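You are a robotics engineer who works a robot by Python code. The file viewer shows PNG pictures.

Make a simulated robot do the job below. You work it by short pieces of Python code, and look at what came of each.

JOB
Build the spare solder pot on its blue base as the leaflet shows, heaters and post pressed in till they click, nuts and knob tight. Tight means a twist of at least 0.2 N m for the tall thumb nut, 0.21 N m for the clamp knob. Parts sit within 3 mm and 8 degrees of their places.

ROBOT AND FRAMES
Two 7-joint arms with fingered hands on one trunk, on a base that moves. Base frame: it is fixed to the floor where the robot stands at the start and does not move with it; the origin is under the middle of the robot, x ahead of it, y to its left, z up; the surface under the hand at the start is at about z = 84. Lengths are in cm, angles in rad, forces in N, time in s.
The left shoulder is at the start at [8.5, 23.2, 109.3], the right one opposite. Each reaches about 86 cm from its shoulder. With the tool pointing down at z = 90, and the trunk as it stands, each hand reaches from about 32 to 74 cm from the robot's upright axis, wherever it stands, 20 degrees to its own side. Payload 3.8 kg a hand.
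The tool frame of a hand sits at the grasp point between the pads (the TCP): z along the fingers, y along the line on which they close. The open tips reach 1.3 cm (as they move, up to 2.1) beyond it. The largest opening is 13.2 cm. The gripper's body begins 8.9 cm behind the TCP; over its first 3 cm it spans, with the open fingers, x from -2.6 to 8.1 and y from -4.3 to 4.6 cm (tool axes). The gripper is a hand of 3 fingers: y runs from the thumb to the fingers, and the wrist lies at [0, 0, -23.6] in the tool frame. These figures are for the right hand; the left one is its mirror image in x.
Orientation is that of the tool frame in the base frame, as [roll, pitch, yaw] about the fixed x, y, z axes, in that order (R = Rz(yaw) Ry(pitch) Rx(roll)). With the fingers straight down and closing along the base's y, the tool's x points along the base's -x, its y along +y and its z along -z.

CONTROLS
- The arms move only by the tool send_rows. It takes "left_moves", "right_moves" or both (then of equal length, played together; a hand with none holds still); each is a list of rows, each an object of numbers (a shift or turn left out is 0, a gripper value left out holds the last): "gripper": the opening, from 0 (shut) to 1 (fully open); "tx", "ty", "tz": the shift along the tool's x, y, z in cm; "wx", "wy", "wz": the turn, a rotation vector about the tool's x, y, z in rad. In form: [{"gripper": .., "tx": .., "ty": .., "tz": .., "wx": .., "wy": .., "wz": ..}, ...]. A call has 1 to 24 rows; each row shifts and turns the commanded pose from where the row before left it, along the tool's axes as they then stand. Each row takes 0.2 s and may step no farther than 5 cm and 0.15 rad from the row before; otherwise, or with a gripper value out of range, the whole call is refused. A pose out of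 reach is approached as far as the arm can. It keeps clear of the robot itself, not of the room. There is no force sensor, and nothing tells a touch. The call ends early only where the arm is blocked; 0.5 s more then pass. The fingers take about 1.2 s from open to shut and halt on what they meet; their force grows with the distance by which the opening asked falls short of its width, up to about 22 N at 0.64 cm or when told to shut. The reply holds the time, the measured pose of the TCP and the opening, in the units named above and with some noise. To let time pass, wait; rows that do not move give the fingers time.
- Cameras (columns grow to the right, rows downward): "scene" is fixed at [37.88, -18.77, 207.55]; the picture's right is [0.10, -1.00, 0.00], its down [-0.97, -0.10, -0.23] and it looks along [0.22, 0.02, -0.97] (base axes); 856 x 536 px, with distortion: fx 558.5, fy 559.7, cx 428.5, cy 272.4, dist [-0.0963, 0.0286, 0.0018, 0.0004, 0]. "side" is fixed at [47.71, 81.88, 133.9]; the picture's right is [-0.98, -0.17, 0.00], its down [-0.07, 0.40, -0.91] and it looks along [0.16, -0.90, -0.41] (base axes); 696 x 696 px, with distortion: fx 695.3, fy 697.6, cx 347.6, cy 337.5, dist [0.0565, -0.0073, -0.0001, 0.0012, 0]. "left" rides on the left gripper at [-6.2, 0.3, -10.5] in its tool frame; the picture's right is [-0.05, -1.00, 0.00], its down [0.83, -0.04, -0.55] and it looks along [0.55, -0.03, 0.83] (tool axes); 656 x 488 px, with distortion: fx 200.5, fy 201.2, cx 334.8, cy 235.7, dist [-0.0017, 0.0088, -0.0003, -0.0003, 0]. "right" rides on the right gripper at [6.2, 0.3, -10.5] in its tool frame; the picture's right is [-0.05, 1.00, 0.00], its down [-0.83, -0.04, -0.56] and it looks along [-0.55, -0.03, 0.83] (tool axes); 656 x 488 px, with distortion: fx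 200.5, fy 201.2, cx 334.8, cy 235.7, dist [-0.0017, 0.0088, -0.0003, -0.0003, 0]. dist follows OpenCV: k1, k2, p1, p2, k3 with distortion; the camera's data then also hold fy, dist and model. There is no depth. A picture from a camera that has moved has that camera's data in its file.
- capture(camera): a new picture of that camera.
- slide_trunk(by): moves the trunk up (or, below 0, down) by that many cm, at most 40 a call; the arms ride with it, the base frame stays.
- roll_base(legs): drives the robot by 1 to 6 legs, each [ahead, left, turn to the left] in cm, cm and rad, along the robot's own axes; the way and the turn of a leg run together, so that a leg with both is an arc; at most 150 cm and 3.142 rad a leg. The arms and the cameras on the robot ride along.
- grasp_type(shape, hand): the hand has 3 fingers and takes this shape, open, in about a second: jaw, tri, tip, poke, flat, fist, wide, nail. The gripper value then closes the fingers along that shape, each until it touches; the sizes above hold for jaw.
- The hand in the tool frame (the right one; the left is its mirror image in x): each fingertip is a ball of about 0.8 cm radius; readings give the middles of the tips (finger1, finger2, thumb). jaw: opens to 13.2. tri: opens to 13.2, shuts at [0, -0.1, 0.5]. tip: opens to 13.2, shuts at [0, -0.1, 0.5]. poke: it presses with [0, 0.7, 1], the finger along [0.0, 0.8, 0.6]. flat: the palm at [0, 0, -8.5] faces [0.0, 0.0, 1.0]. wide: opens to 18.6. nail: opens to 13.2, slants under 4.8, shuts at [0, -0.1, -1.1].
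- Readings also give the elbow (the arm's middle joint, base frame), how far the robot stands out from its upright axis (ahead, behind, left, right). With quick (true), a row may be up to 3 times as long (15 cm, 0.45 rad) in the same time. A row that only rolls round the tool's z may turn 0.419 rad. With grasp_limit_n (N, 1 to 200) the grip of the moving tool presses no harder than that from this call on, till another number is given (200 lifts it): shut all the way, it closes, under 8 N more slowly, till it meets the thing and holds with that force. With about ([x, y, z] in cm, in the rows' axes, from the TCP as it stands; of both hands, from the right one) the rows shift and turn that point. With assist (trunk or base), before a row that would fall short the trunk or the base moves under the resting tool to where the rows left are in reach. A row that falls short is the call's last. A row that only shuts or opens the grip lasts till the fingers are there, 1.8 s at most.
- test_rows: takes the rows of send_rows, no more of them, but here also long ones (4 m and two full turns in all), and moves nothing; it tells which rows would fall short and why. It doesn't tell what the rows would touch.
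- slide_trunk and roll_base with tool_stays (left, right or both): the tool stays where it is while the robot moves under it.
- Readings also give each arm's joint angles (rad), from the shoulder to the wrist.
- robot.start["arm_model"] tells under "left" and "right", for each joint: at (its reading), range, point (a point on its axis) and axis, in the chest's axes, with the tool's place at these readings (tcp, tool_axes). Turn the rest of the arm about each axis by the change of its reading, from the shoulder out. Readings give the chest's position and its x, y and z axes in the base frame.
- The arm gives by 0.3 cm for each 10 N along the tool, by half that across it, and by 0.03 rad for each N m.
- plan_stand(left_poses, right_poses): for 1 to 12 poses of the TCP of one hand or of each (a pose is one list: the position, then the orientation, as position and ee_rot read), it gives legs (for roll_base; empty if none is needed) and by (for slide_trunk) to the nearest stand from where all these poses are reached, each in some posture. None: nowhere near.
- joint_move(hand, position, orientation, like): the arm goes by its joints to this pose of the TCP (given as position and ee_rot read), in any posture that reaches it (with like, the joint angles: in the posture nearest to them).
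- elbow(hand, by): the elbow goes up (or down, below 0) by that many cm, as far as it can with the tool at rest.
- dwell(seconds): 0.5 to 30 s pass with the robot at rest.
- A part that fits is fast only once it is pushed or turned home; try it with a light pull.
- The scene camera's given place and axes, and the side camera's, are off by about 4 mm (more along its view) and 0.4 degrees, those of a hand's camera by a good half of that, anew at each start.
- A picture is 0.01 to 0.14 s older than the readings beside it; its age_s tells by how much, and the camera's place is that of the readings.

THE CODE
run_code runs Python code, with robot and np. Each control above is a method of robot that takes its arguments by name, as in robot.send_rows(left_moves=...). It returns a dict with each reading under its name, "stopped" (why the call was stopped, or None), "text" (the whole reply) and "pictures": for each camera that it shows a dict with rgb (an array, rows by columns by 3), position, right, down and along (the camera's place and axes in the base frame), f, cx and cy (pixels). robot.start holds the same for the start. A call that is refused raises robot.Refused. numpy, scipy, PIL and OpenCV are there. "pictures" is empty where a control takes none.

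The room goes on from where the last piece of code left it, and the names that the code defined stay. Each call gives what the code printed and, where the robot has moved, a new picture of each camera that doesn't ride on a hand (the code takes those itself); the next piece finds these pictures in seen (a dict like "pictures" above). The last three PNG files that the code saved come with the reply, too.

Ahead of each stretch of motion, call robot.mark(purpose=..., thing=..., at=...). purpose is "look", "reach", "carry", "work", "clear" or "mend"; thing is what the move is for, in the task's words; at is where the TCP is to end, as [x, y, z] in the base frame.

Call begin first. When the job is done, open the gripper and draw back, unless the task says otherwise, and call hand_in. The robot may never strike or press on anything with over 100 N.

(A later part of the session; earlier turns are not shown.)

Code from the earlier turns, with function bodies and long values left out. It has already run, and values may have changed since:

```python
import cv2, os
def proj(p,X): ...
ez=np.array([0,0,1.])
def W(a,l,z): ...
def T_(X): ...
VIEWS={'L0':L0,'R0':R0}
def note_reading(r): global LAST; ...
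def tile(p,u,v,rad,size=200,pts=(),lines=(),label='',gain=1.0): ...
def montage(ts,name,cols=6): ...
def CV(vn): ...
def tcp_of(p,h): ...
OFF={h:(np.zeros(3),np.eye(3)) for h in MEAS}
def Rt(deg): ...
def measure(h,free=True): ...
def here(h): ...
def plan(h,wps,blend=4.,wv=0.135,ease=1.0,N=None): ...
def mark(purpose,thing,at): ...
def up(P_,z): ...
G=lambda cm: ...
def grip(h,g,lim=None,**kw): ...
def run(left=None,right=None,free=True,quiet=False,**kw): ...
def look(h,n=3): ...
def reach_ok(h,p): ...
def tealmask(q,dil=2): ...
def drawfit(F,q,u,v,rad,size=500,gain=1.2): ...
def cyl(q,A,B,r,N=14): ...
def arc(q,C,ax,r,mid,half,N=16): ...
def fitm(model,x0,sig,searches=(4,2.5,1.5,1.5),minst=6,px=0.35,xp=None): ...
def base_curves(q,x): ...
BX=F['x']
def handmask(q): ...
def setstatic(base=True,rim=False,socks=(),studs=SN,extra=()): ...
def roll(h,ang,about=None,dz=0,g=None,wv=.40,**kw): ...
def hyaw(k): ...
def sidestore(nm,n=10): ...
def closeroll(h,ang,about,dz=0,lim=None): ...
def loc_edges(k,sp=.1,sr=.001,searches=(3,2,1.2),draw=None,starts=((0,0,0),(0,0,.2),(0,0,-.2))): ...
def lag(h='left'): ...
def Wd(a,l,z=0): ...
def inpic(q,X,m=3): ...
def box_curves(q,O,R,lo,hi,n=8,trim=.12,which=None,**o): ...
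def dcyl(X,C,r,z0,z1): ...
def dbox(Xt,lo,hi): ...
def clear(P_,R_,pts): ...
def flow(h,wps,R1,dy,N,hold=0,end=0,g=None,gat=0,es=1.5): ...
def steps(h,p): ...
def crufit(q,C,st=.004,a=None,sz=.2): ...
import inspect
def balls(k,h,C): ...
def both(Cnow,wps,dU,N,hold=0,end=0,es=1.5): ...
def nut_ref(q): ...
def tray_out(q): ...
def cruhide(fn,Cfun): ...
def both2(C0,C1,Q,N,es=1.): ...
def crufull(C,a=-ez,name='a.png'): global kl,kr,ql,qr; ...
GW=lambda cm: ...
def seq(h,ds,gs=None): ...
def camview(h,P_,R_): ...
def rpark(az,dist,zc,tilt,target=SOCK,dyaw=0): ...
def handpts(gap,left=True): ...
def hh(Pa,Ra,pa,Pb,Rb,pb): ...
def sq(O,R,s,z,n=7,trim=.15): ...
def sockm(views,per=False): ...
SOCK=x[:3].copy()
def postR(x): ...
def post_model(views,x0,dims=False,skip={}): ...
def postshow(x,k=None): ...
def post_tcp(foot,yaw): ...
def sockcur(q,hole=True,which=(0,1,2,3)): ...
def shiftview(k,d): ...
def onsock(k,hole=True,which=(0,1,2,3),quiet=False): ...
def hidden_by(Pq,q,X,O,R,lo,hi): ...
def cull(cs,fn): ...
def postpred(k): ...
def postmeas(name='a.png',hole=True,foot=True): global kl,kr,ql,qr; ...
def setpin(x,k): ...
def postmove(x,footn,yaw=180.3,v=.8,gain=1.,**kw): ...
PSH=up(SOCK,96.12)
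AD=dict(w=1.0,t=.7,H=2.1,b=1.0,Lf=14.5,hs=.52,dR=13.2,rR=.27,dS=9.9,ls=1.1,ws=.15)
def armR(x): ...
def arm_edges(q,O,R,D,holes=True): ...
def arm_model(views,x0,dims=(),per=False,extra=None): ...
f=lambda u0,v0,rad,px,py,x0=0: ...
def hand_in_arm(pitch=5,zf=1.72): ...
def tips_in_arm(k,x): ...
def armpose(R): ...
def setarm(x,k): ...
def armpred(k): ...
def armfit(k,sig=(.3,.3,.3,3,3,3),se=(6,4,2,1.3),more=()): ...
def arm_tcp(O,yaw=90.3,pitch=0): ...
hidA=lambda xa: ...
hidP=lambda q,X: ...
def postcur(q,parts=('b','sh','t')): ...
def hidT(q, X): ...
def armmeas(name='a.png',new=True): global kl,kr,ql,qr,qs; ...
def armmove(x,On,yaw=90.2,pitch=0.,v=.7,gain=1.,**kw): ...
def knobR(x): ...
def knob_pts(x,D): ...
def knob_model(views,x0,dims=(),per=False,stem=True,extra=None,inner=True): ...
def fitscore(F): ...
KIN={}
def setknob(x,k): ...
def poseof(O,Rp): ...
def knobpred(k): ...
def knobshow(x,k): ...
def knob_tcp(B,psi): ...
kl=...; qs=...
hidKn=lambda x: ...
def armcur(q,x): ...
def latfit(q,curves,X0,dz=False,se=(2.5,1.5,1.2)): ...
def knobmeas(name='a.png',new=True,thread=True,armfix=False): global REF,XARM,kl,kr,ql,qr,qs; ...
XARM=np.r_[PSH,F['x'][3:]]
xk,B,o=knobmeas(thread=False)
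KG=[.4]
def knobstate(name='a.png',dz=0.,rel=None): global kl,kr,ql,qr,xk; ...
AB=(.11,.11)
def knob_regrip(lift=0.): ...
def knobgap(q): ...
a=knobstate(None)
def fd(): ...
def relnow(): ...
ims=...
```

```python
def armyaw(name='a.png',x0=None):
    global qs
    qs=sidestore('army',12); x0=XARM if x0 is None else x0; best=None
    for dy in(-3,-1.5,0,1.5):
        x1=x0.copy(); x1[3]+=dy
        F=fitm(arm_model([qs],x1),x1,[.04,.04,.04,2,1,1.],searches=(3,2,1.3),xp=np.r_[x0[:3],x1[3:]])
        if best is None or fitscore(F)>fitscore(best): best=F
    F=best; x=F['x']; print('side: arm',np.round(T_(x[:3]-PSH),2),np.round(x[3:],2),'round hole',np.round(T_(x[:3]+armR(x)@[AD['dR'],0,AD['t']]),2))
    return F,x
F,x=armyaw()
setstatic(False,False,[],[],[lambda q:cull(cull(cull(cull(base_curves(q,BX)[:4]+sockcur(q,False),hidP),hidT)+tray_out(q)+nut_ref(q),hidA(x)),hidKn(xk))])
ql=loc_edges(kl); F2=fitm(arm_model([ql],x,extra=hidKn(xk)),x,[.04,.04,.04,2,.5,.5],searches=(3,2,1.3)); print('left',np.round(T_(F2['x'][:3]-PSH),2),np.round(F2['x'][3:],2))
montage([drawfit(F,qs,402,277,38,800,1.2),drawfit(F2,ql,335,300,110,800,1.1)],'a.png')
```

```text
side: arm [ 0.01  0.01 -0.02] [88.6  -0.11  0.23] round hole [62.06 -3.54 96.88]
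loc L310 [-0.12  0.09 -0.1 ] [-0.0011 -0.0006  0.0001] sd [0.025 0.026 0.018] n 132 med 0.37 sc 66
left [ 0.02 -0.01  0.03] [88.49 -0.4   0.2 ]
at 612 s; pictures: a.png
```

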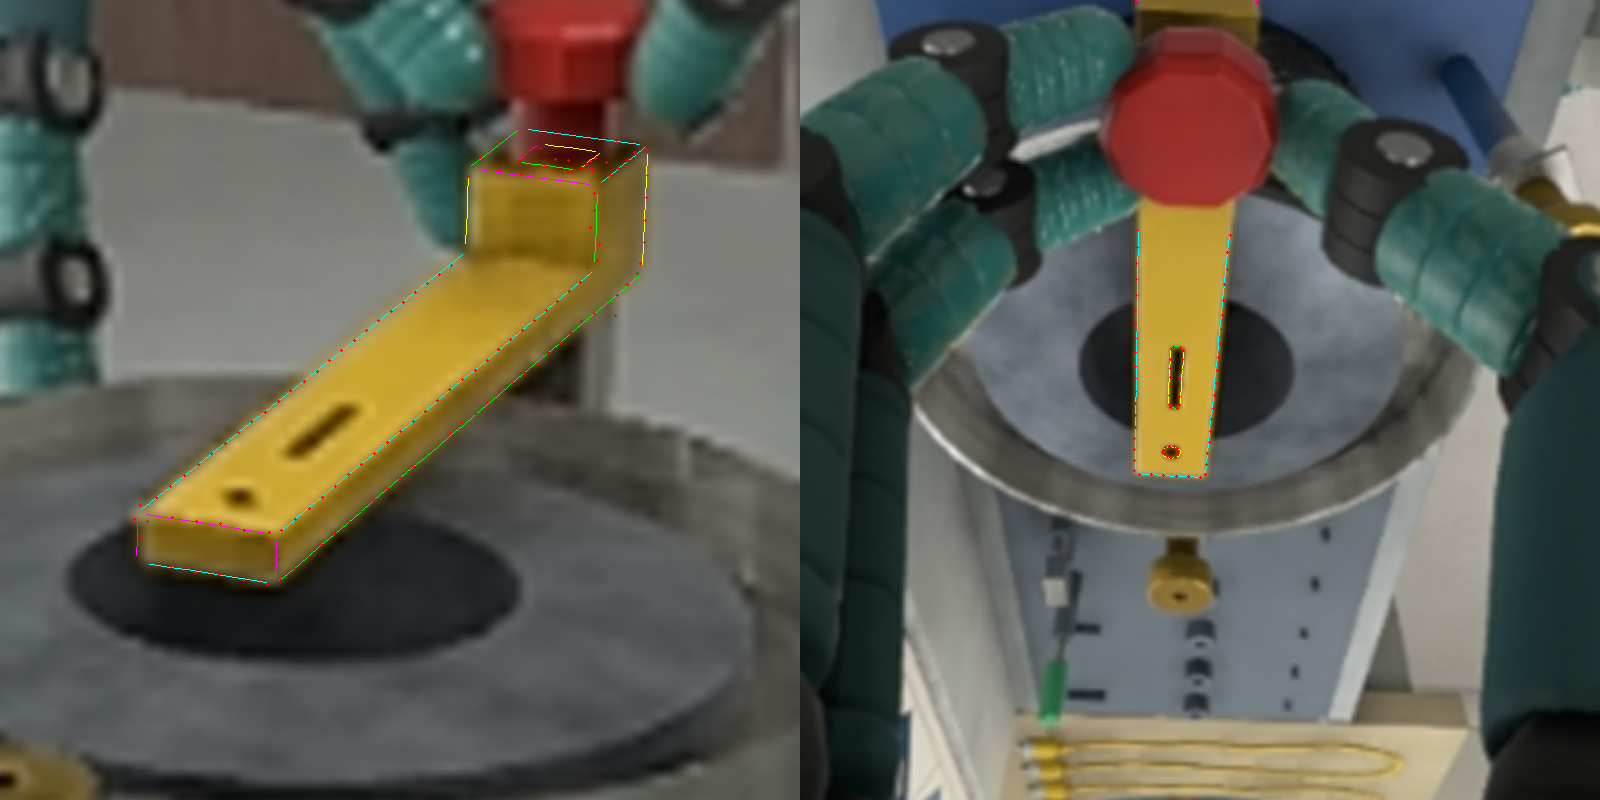

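```python
roll('left',np.radians(20),about=AB,wv=.2); ims=knobstate(None); print(lag())
F,x=armyaw(); ims.append(drawfit(F,qs,402,277,38,440,1.2)); montage(ims,'a.png',4)
```

```text
left T [ 61.85 -16.54 100.28] yaw -111.5 lean [ 0.019  -0.0078] meas-cmd [ 0.3   0.38 -0.14] gap 2.14 q [2.35, 0.19, -1.1, 1.35, -1.38, 1.77, -2.04]
loc R313 [ 0.05 -0.14  0.22] [ 0.0004  0.0001 -0.0008] sd [0.022 0.02  0.022] n 113 med 0.46 sc 49
  GAP 0.000 phase 0.1 rel 3.6 hand yaw -111.5 in tool [-0.55  0.07 -0.55] fingers 0.82 [[-1.22, 2.04, 0.54], [1.24, 1.22, 0.39], [0.05, -1.91, 0.39]] tcp-cmd [ 0.28  0.56 -0.18] [0.873, -5.411]
(array([ 0.11,  0.42, -0.07]), array([0.0076, 0.0004, 0.0026]))
side: arm [-0.    0.   -0.01] [88.58 -0.14  0.12] round hole [62.05 -3.55 96.9 ]
at 613 s; pictures: scene, side, a.png
```

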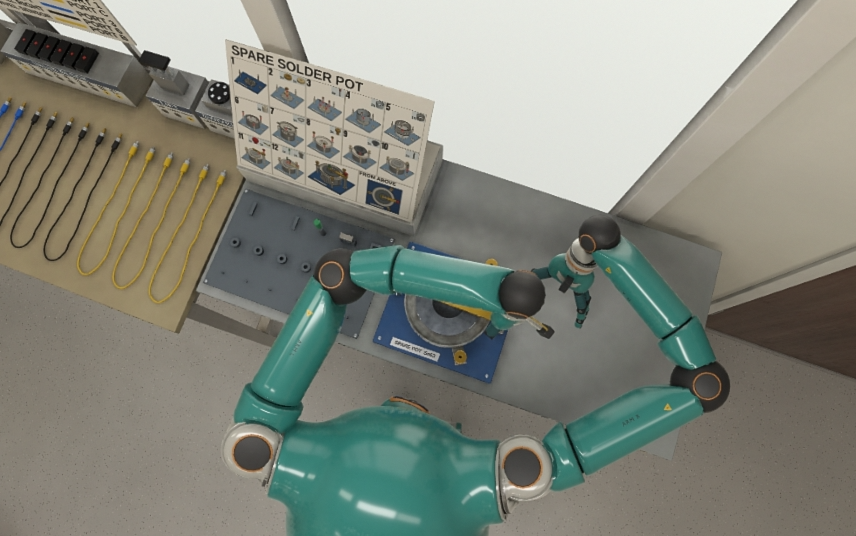

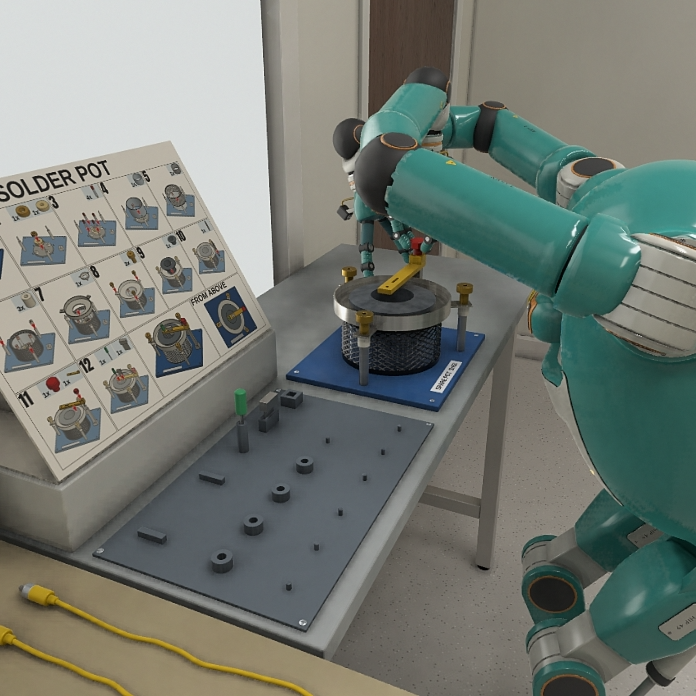

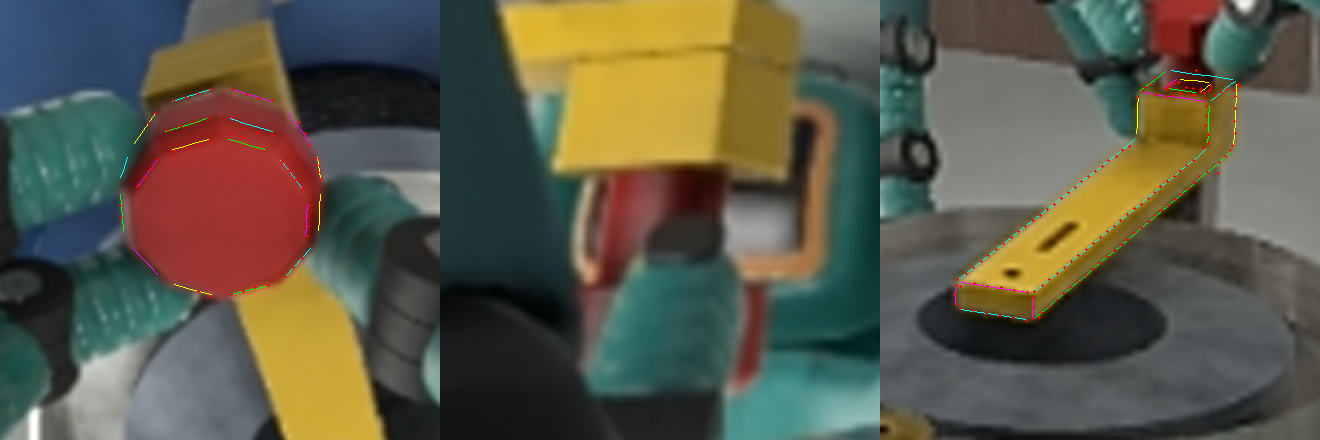

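```python
mark('clear','clamp knob',here('left')[0]+3*ez)
grip('left',G(4.4)); ims=knobstate(None); print(lag())
F,x=armyaw(); ims.append(drawfit(F,qs,402,277,38,440,1.2)); montage(ims,'a.png',4)
```

```text
left gap 4.45 tips [[-1.27, 3.07, 0.61], [1.12, 3.08, 0.56], [-0.02, -3.17, 0.41]]
loc R315 [-0.01  0.01  0.25] [-0.     -0.0001 -0.0015] sd [0.022 0.02  0.022] n 110 med 0.46 sc 49
  GAP 0.000 phase 2.5 rel 6.6 hand yaw -112.1 in tool [ 0.02 -0.06 -0.43] fingers -0.01 [[-1.27, 3.07, 0.61], [1.12, 3.08, 0.56], [-0.02, -3.17, 0.41]] tcp-cmd [ 0.22  0.33 -0.01] [0.873, -5.411]
(array([ 0.14, -0.07,  0.16]), array([ 0.002 , -0.0027, -0.0103]))
side: arm [ 0.01  0.01 -0.03] [88.9  -0.15  0.13] round hole [61.99 -3.54 96.88]
at 614 s; pictures: scene, side, a.png
```

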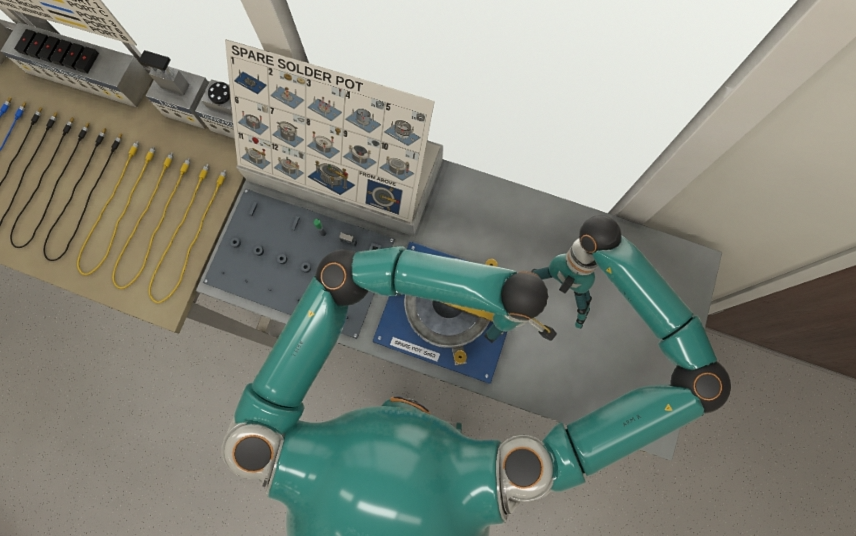

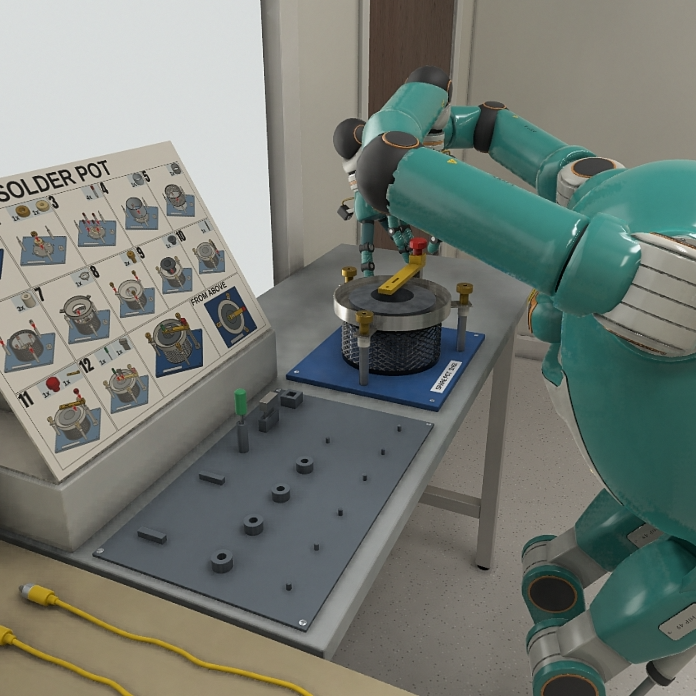

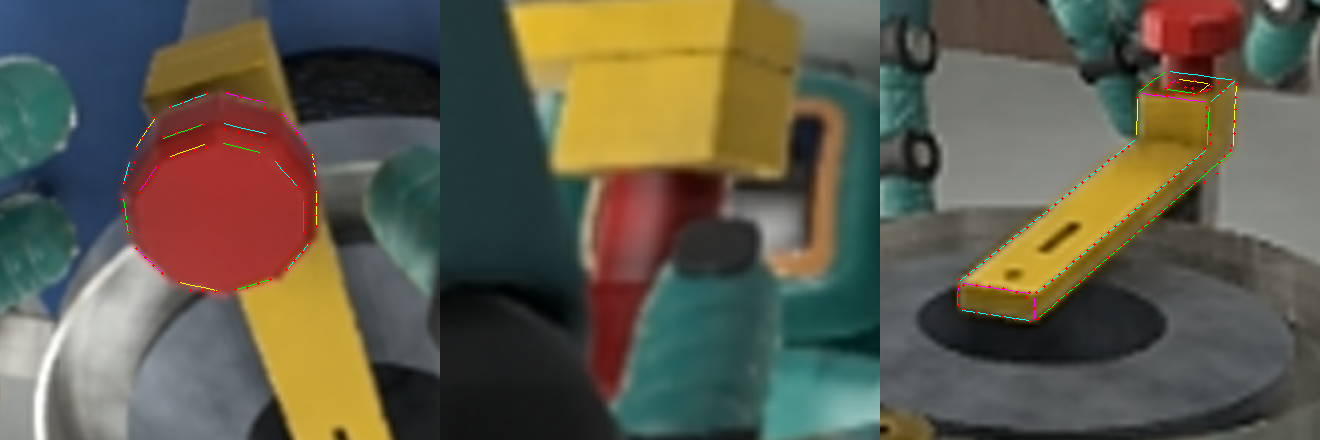

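```python
XARM=x.copy()
import types
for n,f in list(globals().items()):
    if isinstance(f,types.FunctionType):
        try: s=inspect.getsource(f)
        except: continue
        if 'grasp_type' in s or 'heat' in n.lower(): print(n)
PRB=W(69.15,27.8,92.7); WIP=W(69.0,21.4,88.5)
ts=[tile(qs,*proj(qs,PRB-4*ez),42,480,gain=1.3),tile(qs,*proj(qs,WIP-2*ez),30,480,gain=1.4)]
for X,dz,S in((PRB,3,5.5),(WIP,2,3.5)):
    c=[]
    for k in VIEWS:
        q=CV(k); d=X-q['position']; D=np.linalg.norm(d)
        if D<27 and d@q['along']>0:
            uv=proj(q,X); u2=proj(q,up(X,85)); hm=handmask(q)
            if all(8<w[0]<648 and 8<w[1]<480 and hm[int(w[1]),int(w[0])]==0 for w in(uv,u2,(uv+u2)/2)): c.append((np.linalg.norm(uv-u2)+600/D,k,D,(uv+u2)/2,np.abs(uv-u2).max()))
    c.sort(key=lambda e:-e[0]); print([(e[1],round(e[2])) for e in c])
    ts+=[tile(CV(k),*uv,s*.6+500/D,480,label=k,gain=1.25) for _,k,D,uv,s in c[:5]]
montage(ts,'a.png',4)
```

```text
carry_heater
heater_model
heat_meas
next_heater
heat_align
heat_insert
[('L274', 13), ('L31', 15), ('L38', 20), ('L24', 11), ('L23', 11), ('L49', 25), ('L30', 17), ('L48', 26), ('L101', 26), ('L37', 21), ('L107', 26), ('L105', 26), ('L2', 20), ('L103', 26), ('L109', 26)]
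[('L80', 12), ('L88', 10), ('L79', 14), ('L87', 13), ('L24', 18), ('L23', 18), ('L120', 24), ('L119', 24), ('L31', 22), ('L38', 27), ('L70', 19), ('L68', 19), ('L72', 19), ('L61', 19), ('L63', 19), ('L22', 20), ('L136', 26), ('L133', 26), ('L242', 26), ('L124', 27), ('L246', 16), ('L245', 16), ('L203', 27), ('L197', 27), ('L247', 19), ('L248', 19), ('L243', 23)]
at 614 s; pictures: a.png
```

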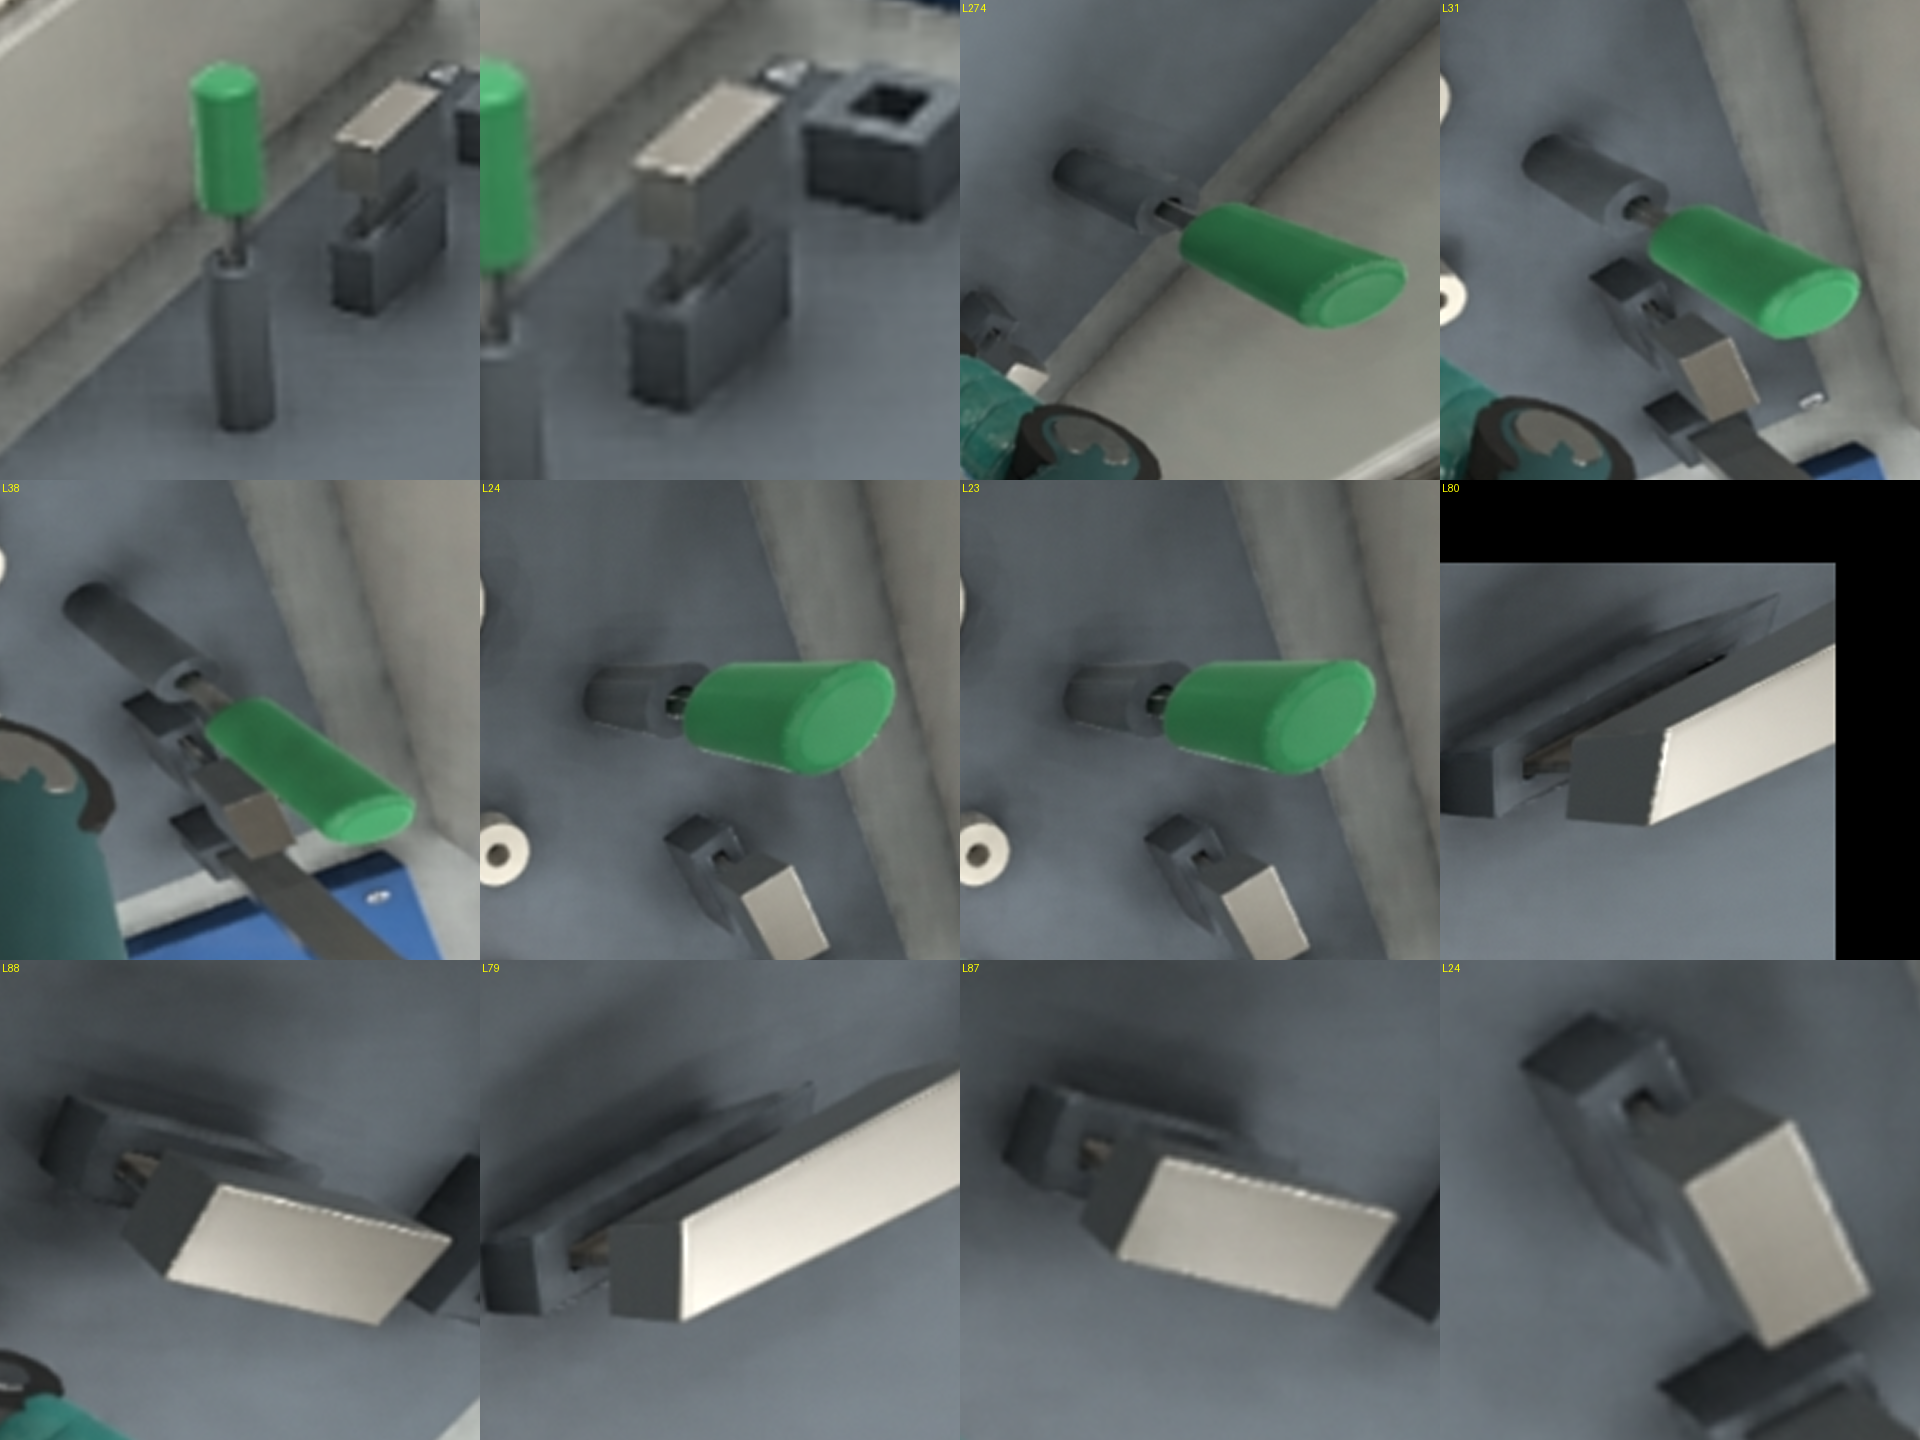

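```python
GRN=(-.5,1,-.5)
QD=dict(r=.7,h=3.2,rr=.2,L=8.3,c=.15)
def probe_model(views,x0,dims=(),per=False,extra=None):
    """x: top centre, lean of the up axis; views (q,parts)"""
    def unpack(x): D=dict(QD); D.update(zip(dims,x[5:5+len(dims)])); return D
    def curves(x):
        D=unpack(x); ax=-np.r_[x[3:5],1]; ax/=np.linalg.norm(ax); c=[]
        for j,(q,parts) in enumerate(views):
            Tp=x[:3]+(x[5+len(dims)+3*j:8+len(dims)+3*j] if per else 0); above=(q['position']-Tp)@ax<0; o=dict(w=GRN,minst=6)
            if 'h' in parts:
                c+=[(q,l,o) for l in cyl(q,Tp+(D['c']+.1)*ax,Tp+(D['h']-.1)*ax,D['r'],12)]
                c+=[(q,arc(q,Tp+D['h']*ax,ax,D['r'],0,1.2,12),o)]
                v=q['position']-Tp; steep=abs(v@ax)/np.linalg.norm(v)>.72
                if above: c+=[(q,arc(q,Tp+(D['c'] if steep else 0)*ax,ax,D['r']-(0 if steep else D['c']),np.pi,1.2 if steep else .8,12),o)]
            for p in parts:
                if isinstance(p,tuple): c+=[(q,l,dict(minst=3,search=2.5)) for l in cyl(q,Tp+p[0]*ax,Tp+(p[1] or D['L']-.25)*ax,D['rr'],max(4,int(((p[1] or D['L'])-p[0])*4)))]
            if 'tip' in parts: c+=[(q,arc(q,Tp+D['L']*ax,ax,D['rr']*.8,0,.9,4),dict(minst=3))]
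        return c
    keep=[inpic(c[0],c[1])&(~extra(c[0],c[1]) if extra else True) for c in curves(x0)]
    return lambda x:[(c[0],c[1][ok],c[2]) for c,ok in zip(curves(x),keep) if ok.sum()>=2]
vs=[(qs,['h',(3.4,4.1)])]+[(CV(k),['h']) for k in('L274','L31','L38','L24','L49')]; dims=['r','h','rr','c']
xx=np.r_[PRB,0,0,[QD[k] for k in dims],np.zeros(3*len(vs))]; sig=[.3,.3,.2,.05,.05,.1,.3,.03,.04]+[.03]*3+[.08]*(3*len(vs)-3)
for se in((6,4,3),(2,1.3)): F=fitm(probe_model(vs,xx,dims,True),xx,sig,searches=se,xp=np.r_[xx[:9],np.zeros(3*len(vs))]); xx=F['x']
print('probe',np.round(T_(xx[:3]),2),np.round(T_(np.r_[xx[3:5],0]),3),dict(zip(dims,np.round(xx[5:9],3)))); XQ=xx[:5].copy(); QD.update(zip(dims,map(float,xx[5:9])))
ts=[drawfit(F,q,*proj(q,PRB-1.8*ez),q['f']*3.3/np.linalg.norm(PRB-q['position']),320,1.1) for q,_ in vs]
WD=dict(a=1.35,b=.5,h=1.3,ba=1.1,bb=.1,L=4.1)
def wiper_model(views,x0,dims=(),per=False,extra=None):
    """x: top centre, yaw of the long axis (deg), lean of the up axis"""
    def unpack(x): D=dict(WD); D.update(zip(dims,x[6:6+len(dims)])); return D
    def parts(D,ps): 
        o=[]
        if 'h' in ps: o.append(((-D['a'],-D['b'],-D['h']),(D['a'],D['b'],0),lambda e:True,dict(n=6,minst=4)))
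        if 'b' in ps: o.append(((-D['ba'],-D['bb'],-D['L']),(D['ba'],D['bb'],-D['h']),lambda e:e[0]==2 or (e[0]==0 and e[2]==0),dict(n=8,minst=3)))
        return o
    D0=unpack(x0); R0=postR(x0); sets=[[set(e[3] for e in box_curves(q,x0[:3],R0,lo,hi) if flt(e[3])) for lo,hi,flt,o in parts(D0,ps)] for q,ps in views]
    def curves(x):
        D=unpack(x); R=postR(x); c=[]
        for j,((q,ps),S_) in enumerate(zip(views,sets)):
            O=x[:3]+(x[6+len(dims)+3*j:9+len(dims)+3*j] if per else 0)
            for (lo,hi,flt,o),wh in zip(parts(D,ps),S_): c+=[e[:3] for e in box_curves(q,O,R,lo,hi,which=wh,**o)]
        return c
    def hid(q,X):
        v=q['position']-X; v/=np.linalg.norm(v,axis=1)[:,None]; return hidden_by(None,q,X+.05*v,x0[:3],R0,(-D0['a'],-D0['b'],-D0['h']),(D0['a'],D0['b'],0))
    keep=[inpic(c[0],c[1])&~hid(c[0],c[1])&(~extra(c[0],c[1]) if extra else True) for c in curves(x0)]
    return lambda x:[(c[0],c[1][ok],c[2]) for c,ok in zip(curves(x),keep) if ok.sum()>=2]
vs=[(qs,'h')]+[(CV(k),'h') for k in('L88','L87','L24','L243','L120')]; dims=['a','b','h']
xx=np.r_[WIP,90,0,0,[WD[k] for k in dims],np.zeros(3*len(vs))]; sig=[.3,.3,.2,3,.06,.03,.2,.1,.2]+[.03]*3+[.08]*(3*len(vs)-3)
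for se in((6,4,3),(2,1.3)): F=fitm(wiper_model(vs,xx,dims,True),xx,sig,searches=se,xp=np.r_[xx[:9],np.zeros(3*len(vs))]); xx=F['x']
print('wiper',np.round(T_(xx[:3]),2),round(xx[3],1),np.round(T_(np.r_[xx[4:6],0]),3),dict(zip(dims,np.round(xx[6:9],3)))); XW=xx[:6].copy(); WD.update(zip(dims,map(float,xx[6:9])))
ts+=[drawfit(F,q,*proj(q,WIP-1*ez),q['f']*3.3/np.linalg.norm(WIP-q['position']),320,1.3) for q,_ in vs]; montage(ts,'a.png',6)
```

```text
probe [69.17 27.81 92.7 ] [-0.006 -0.003  0.   ] {'r': np.float64(0.7), 'h': np.float64(3.2), 'rr': np.float64(0.174), 'c': np.float64(0.15)}
wiper [69.02 21.55 88.72] 90.4 [-0.027  0.013  0.   ] {'a': np.float64(1.492), 'b': np.float64(0.6), 'h': np.float64(1.424)}
at 614 s; pictures: a.png
```

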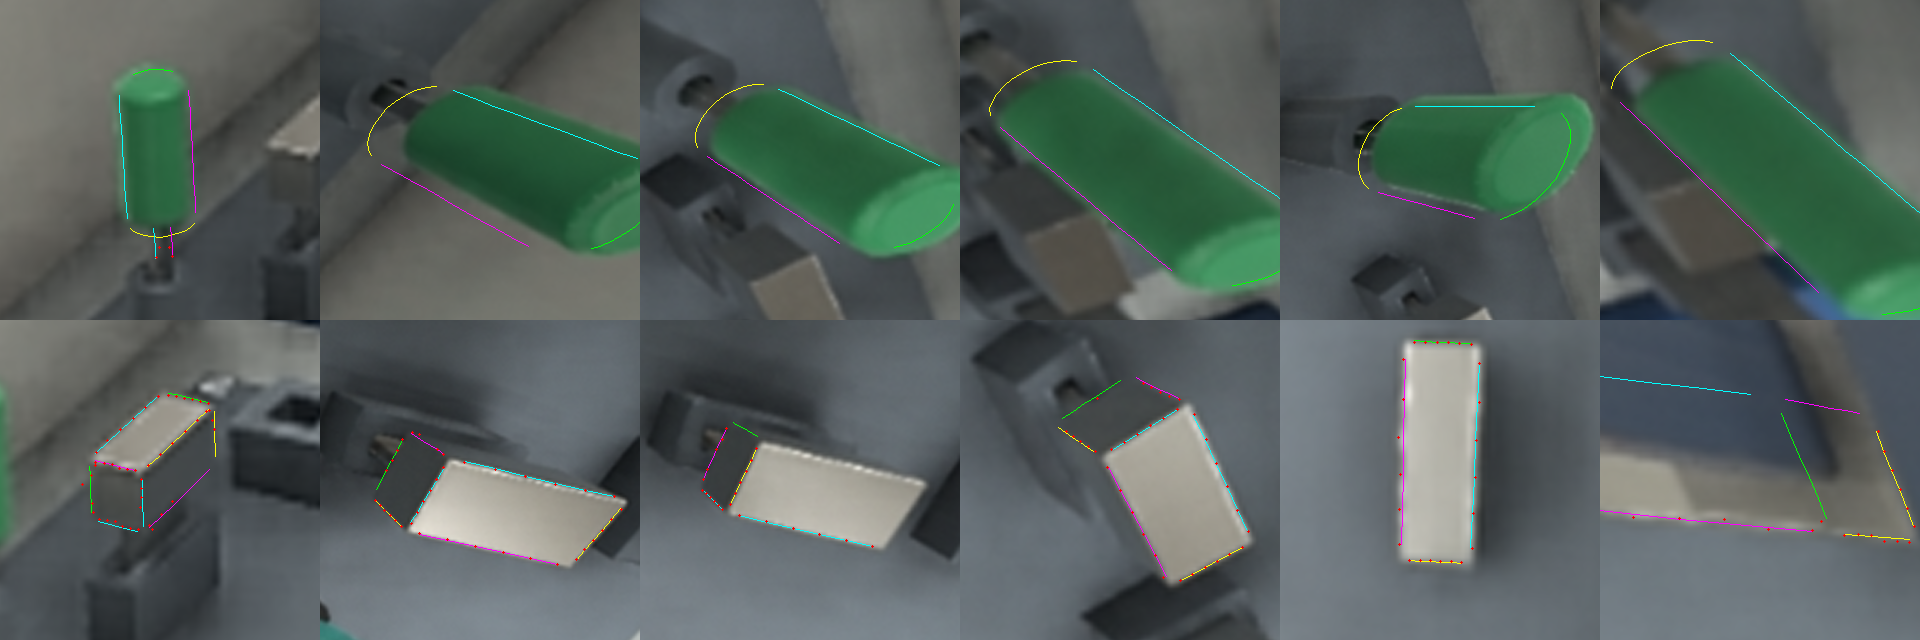

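```python
def gmask(q,d=1):
    a=np.asarray(q['rgb'],float); m=tealmask(q,0).astype(bool) if True else None
    green=((a[...,2]-a[...,0])<.62*(a[...,1]-a[...,0])); m=(m&~green).astype(np.uint8); m=cv2.morphologyEx(m,cv2.MORPH_OPEN,np.ones((2,2),np.uint8))
    q['_tm']=cv2.dilate(m,np.ones((2*d+1,2*d+1),np.uint8)); return q
qs=gmask(qs); vs=[(qs,['h',(3.2,3.9)])]+[(gmask(CV(k)),['h']) for k in('L274','L31','L38','L24','L49')]; dims=['r','h','rr','c']; QD.update(h=3.0)
xx=np.r_[PRB,0,0,[QD[k] for k in dims],np.zeros(3*len(vs))]; sig=[.3,.3,.2,.05,.05,.1,.3,.03,.04]+[.03]*3+[.08]*(3*len(vs)-3)
for se in((8,5,3),(2,1.3)): F=fitm(probe_model(vs,xx,dims,True),xx,sig,searches=se,xp=np.r_[xx[:9],np.zeros(3*len(vs))]); xx=F['x']
print('probe',np.round(T_(xx[:3]),2),np.round(T_(np.r_[xx[3:5],0]),3),dict(zip(dims,np.round(xx[5:9],3)))); XQ=xx[:5].copy(); QD.update(zip(dims,map(float,xx[5:9])))
ts=[drawfit(F,q,*proj(q,PRB-1.4*ez),q['f']*3.9/np.linalg.norm(PRB-q['position']),320,1.1) for q,_ in vs]; montage(ts,'a.png',6)
```

```text
probe [69.18 27.97 92.89] [ 0.    -0.017  0.   ] {'r': np.float64(0.691), 'h': np.float64(2.974), 'rr': np.float64(0.163), 'c': np.float64(0.14)}
at 614 s; pictures: a.png
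```

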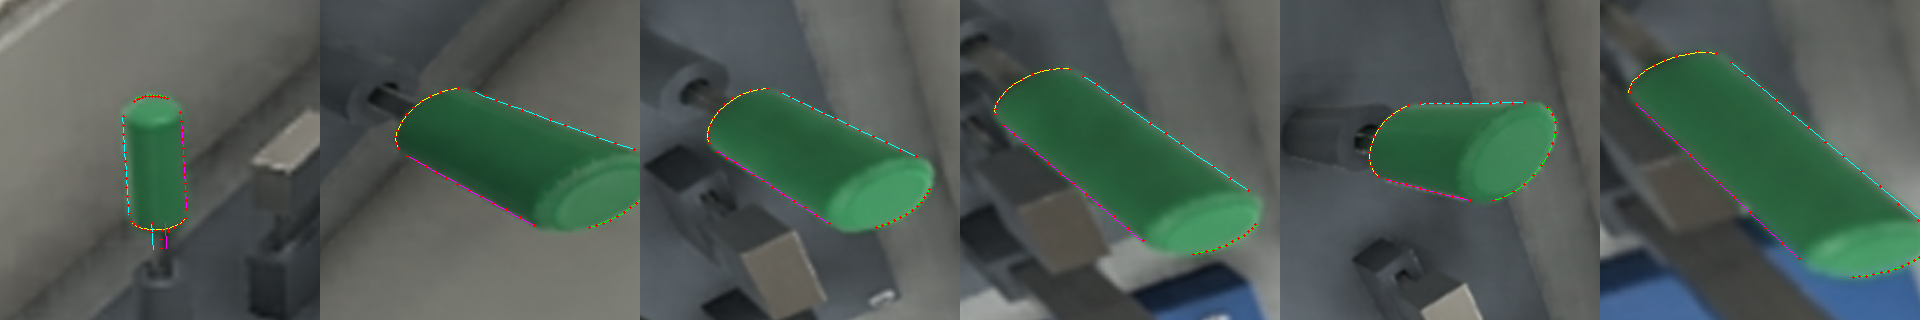

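```python
measure('left',True)
Pn=W(61.32,-4.4,97.0)
mark('mend','yellow arm (straighten after tightening)',Pn)
pl=flow('left',[dict(d=2.2*ez,v=1.5,b=1.5),dict(p=W(61.6,-11,102.2),v=3,b=2),dict(p=up(Pn,99.8),v=3,b=1.5),dict(p=Pn,v=1.5)],Rt(-90.),22,11,hold=1,end=2)
hp=handpts(4.4); cl=[]
for a in pl:
    Pa,Ra_=a[0]+OFF['left'][0],OFF['left'][1]@a[1]; c2=clear(Pa,Ra_,hp); X=Pa+hp[:,:3]@Ra_.T; Xt=np.array([T_(x) for x in X])
    cl.append((c2['tray'],c2['nuts'],round((dcyl(X,SOCK,1.5,85,100.8)-hp[:,3]).min(),1),round((dbox(Xt,(60.6,-18.2,96),(63.1,-2.4,96.9))-hp[:,3]).min(),1)))
print(np.array(cl).T,steps('left',pl))
if np.array(cl).min()>.35 and reach_ok('left',pl):
    run(left=pl); kl,ql=look('left',6); F,x=armyaw()
    F2=fitm(arm_model([ql],x),x,[.3,.3,.2,.1,.1,.1],searches=(5,3,2,1.3)); x2=F2['x']; print('left view',np.round(T_(x2[:3]-x[:3]),2),tips_in_arm(kl,x2))
    montage([drawfit(F,qs,395,280,38,800,1.2),drawfit(F2,ql,335,215,120,800,1.1)],'a.png')
```

```text
[[4.8 5.8 6.1 6.  5.6 5.  4.3 3.3 2.3 1.2 0.7]
 [7.7 8.3 7.9 7.2 6.9 6.8 6.8 7.1 6.9 6.4 6.2]
 [0.7 0.9 0.8 1.3 2.9 4.8 6.9 8.2 7.4 6.4 5.9]
 [3.1 4.1 4.5 4.3 4.  3.4 2.7 1.8 0.9 0.4 0.4]] (np.float64(2.16), np.float64(0.058))
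left T [61.42 -4.61 97.08] yaw -90.2 lean [-0.0009 -0.0006] meas-cmd [ 0.35 -0.07  0.1 ] gap 4.42 q [2.25, 0.56, -1.21, 1.75, -1.3, 1.66, -1.67]
side: arm [ 0.02  0.01 -0.03] [88.94 -0.15  0.16] round hole [61.98 -3.54 96.89]
left view [-0.01 -0.1   0.22] [[11.22, -2.53, 0.13], [13.67, -2.44, 0.18], [12.36, 3.73, 0.31]]
at 617 s; pictures: scene, side, a.png
```

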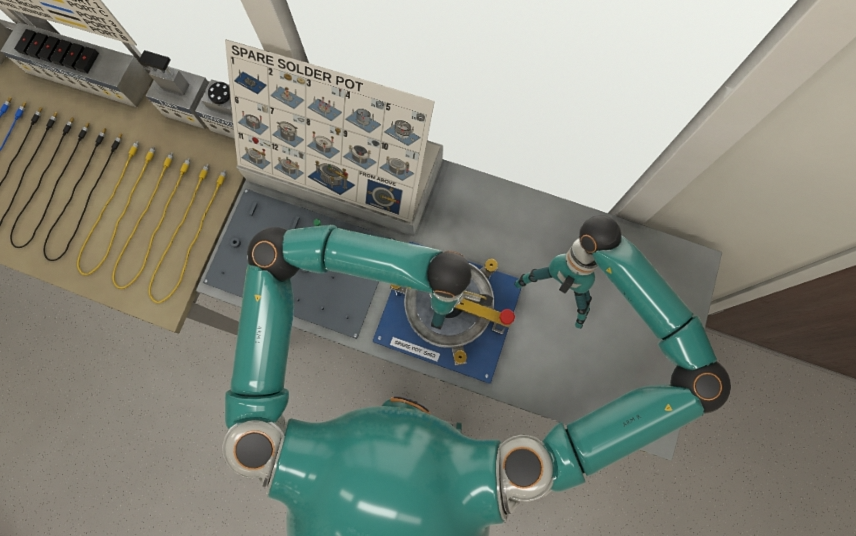

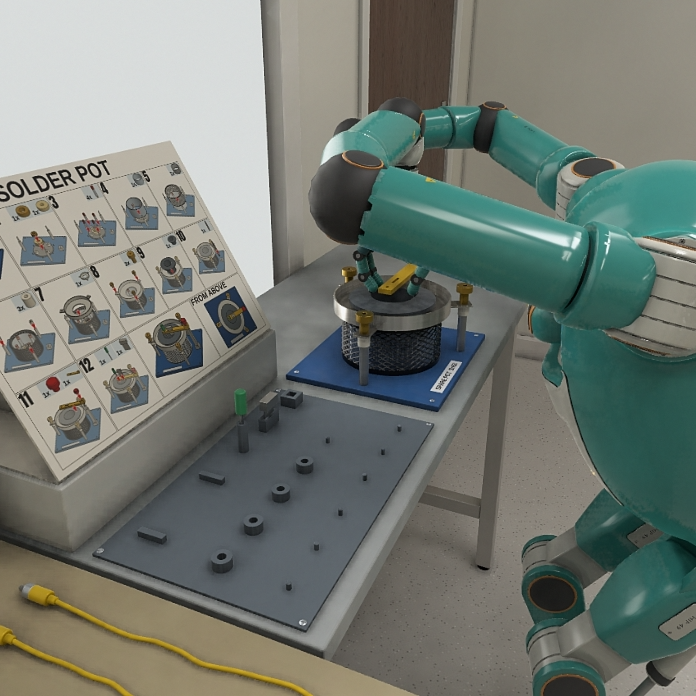

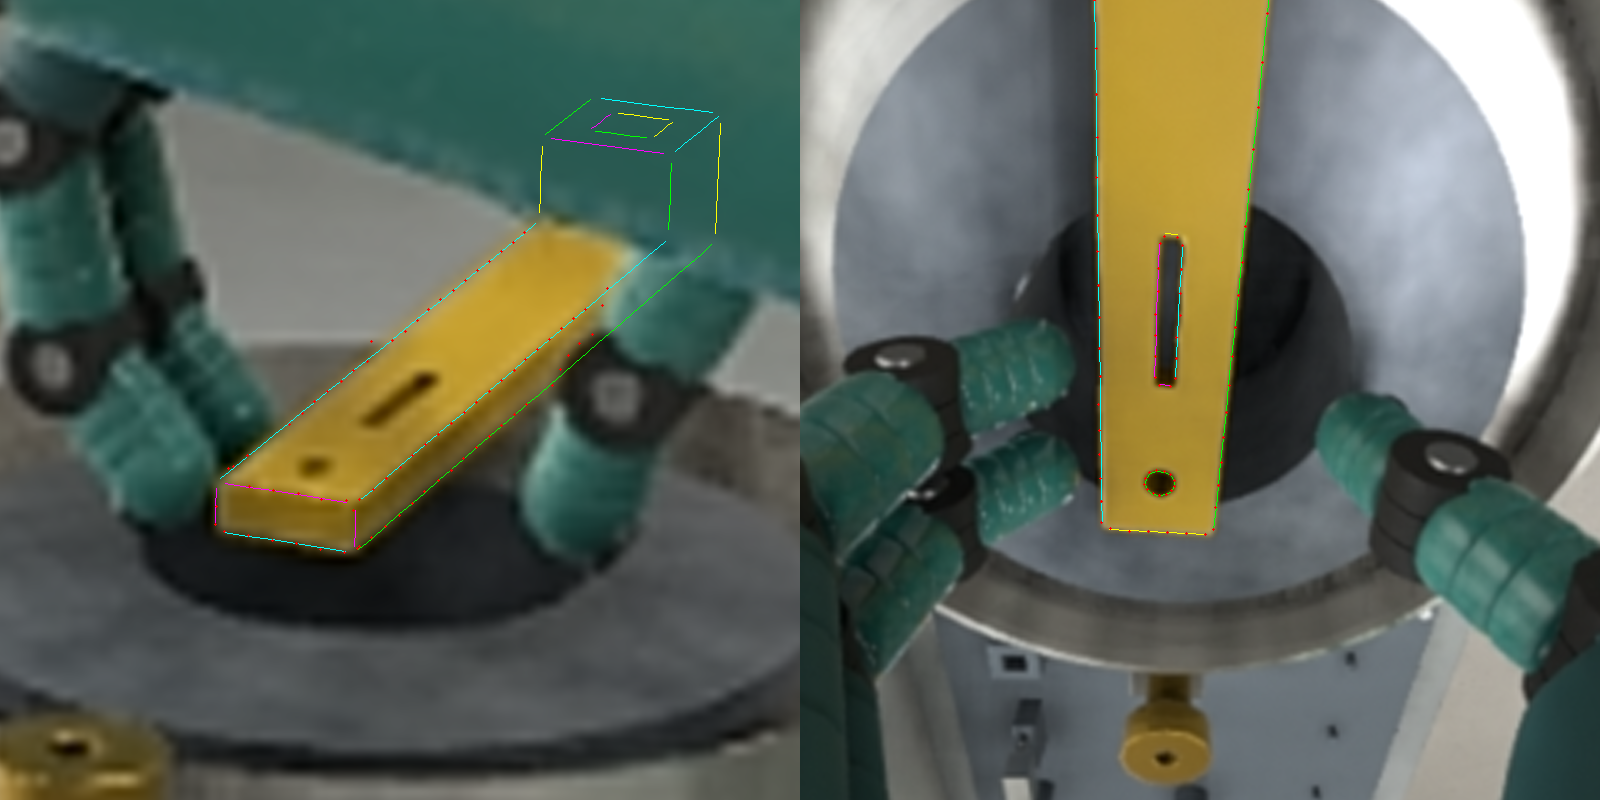

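```python
mark('mend','yellow arm (straighten after tightening)',here('left')[0]+Wd(-.9,0))
run(left=plan('left',[dict(d=Wd(-.9,0,.05),v=.3)],ease=.5),free=False)
def nudgestate():
    global kl,ql,x
    kl,ql=look('left',6); F,x=armyaw(x0=np.r_[XARM[:3],x[3:]])
    F2=fitm(arm_model([ql],x),x,[.3,.3,.2,.1,.1,.1],searches=(5,3,2,1.3)); x2=F2['x']; print('left view',np.round(T_(x2[:3]-x[:3]),2),tips_in_arm(kl,x2),LAST['left_fingertips'],'tcp-cmd',np.round(T_(tcp_of(VIEWS[kl],'left')[0]-here('left')[0]),2))
    montage([drawfit(F,qs,395,280,38,600,1.2),drawfit(F2,ql,335,215,120,600,1.1)],'a.png')
nudgestate()
```

```text
left T [60.48 -4.58 97.01] yaw -90.2 lean [-0.0003 -0.0002] meas-cmd [ 0.31 -0.03 -0.02] gap 4.56 q [2.25, 0.56, -1.2, 1.79, -1.29, 1.66, -1.64]
side: arm [ 0.    0.01 -0.04] [89.17 -0.16  0.09] round hole [61.91 -3.53 96.88]
left view [-0.07  0.01  0.06] [[11.25, -1.82, 0.26], [13.61, -1.83, 0.25], [12.29, 4.53, 0.41]] [[-1.14, 3.17, 0.57], [1.22, 3.21, 0.58], [-0.02, -3.17, 0.41]] tcp-cmd [-0.04  0.04 -0.12]
at 618 s; pictures: scene, side, a.png
```

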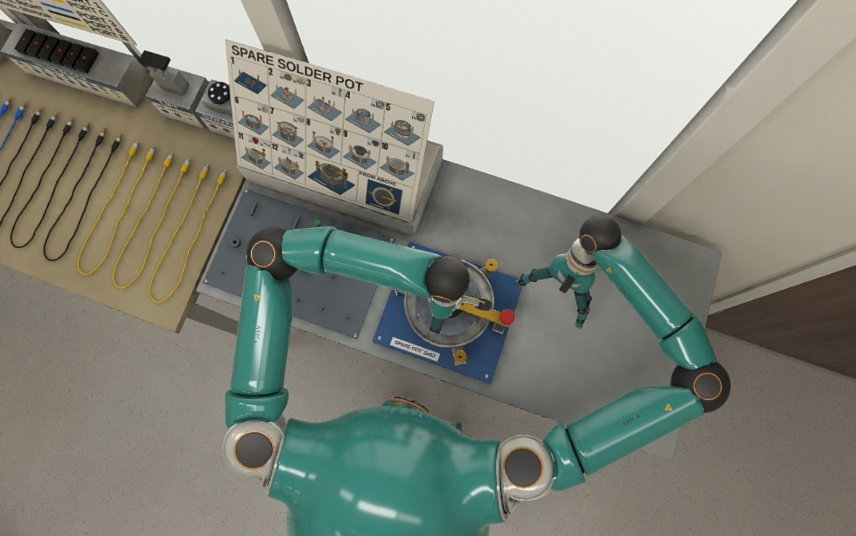

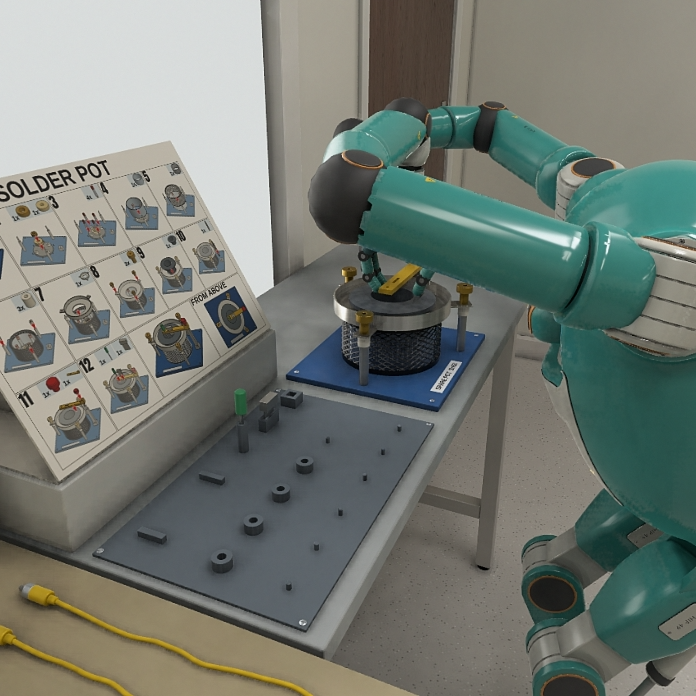

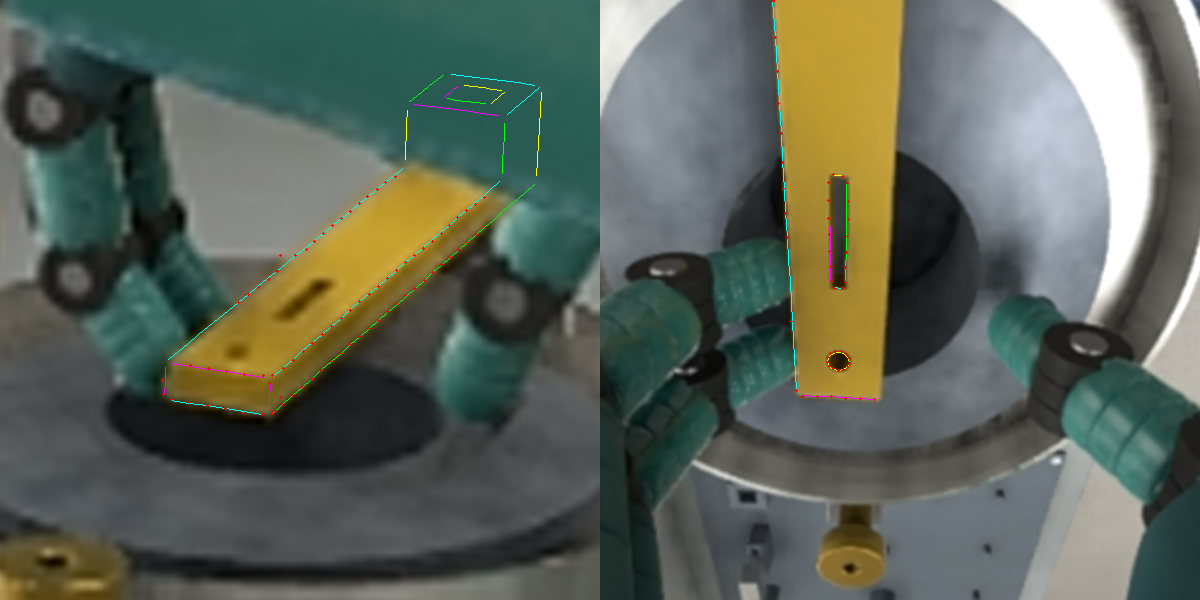

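```python
run(left=plan('left',[dict(d=Wd(-.25,0,0),v=.15)],ease=.5),free=False); nudgestate()
```

```text
left T [60.44 -4.47 96.99] yaw -90.1 lean [ 0.0019 -0.0015] meas-cmd [ 0.51  0.07 -0.04] gap 4.55 q [2.25, 0.57, -1.2, 1.79, -1.29, 1.66, -1.64]
side: arm [ 0.01  0.01 -0.03] [ 8.957e+01 -1.800e-01  3.000e-02] round hole [61.82 -3.53 96.89]
left view [-0.01  0.07  0.03] [[11.23, -1.74, 0.34], [13.7, -1.75, 0.23], [12.36, 4.55, 0.41]] [[-1.2, 3.11, 0.5], [1.27, 3.14, 0.59], [-0.02, -3.17, 0.41]] tcp-cmd [ 0.16  0.14 -0.14]
at 619 s; pictures: scene, side, a.png
```

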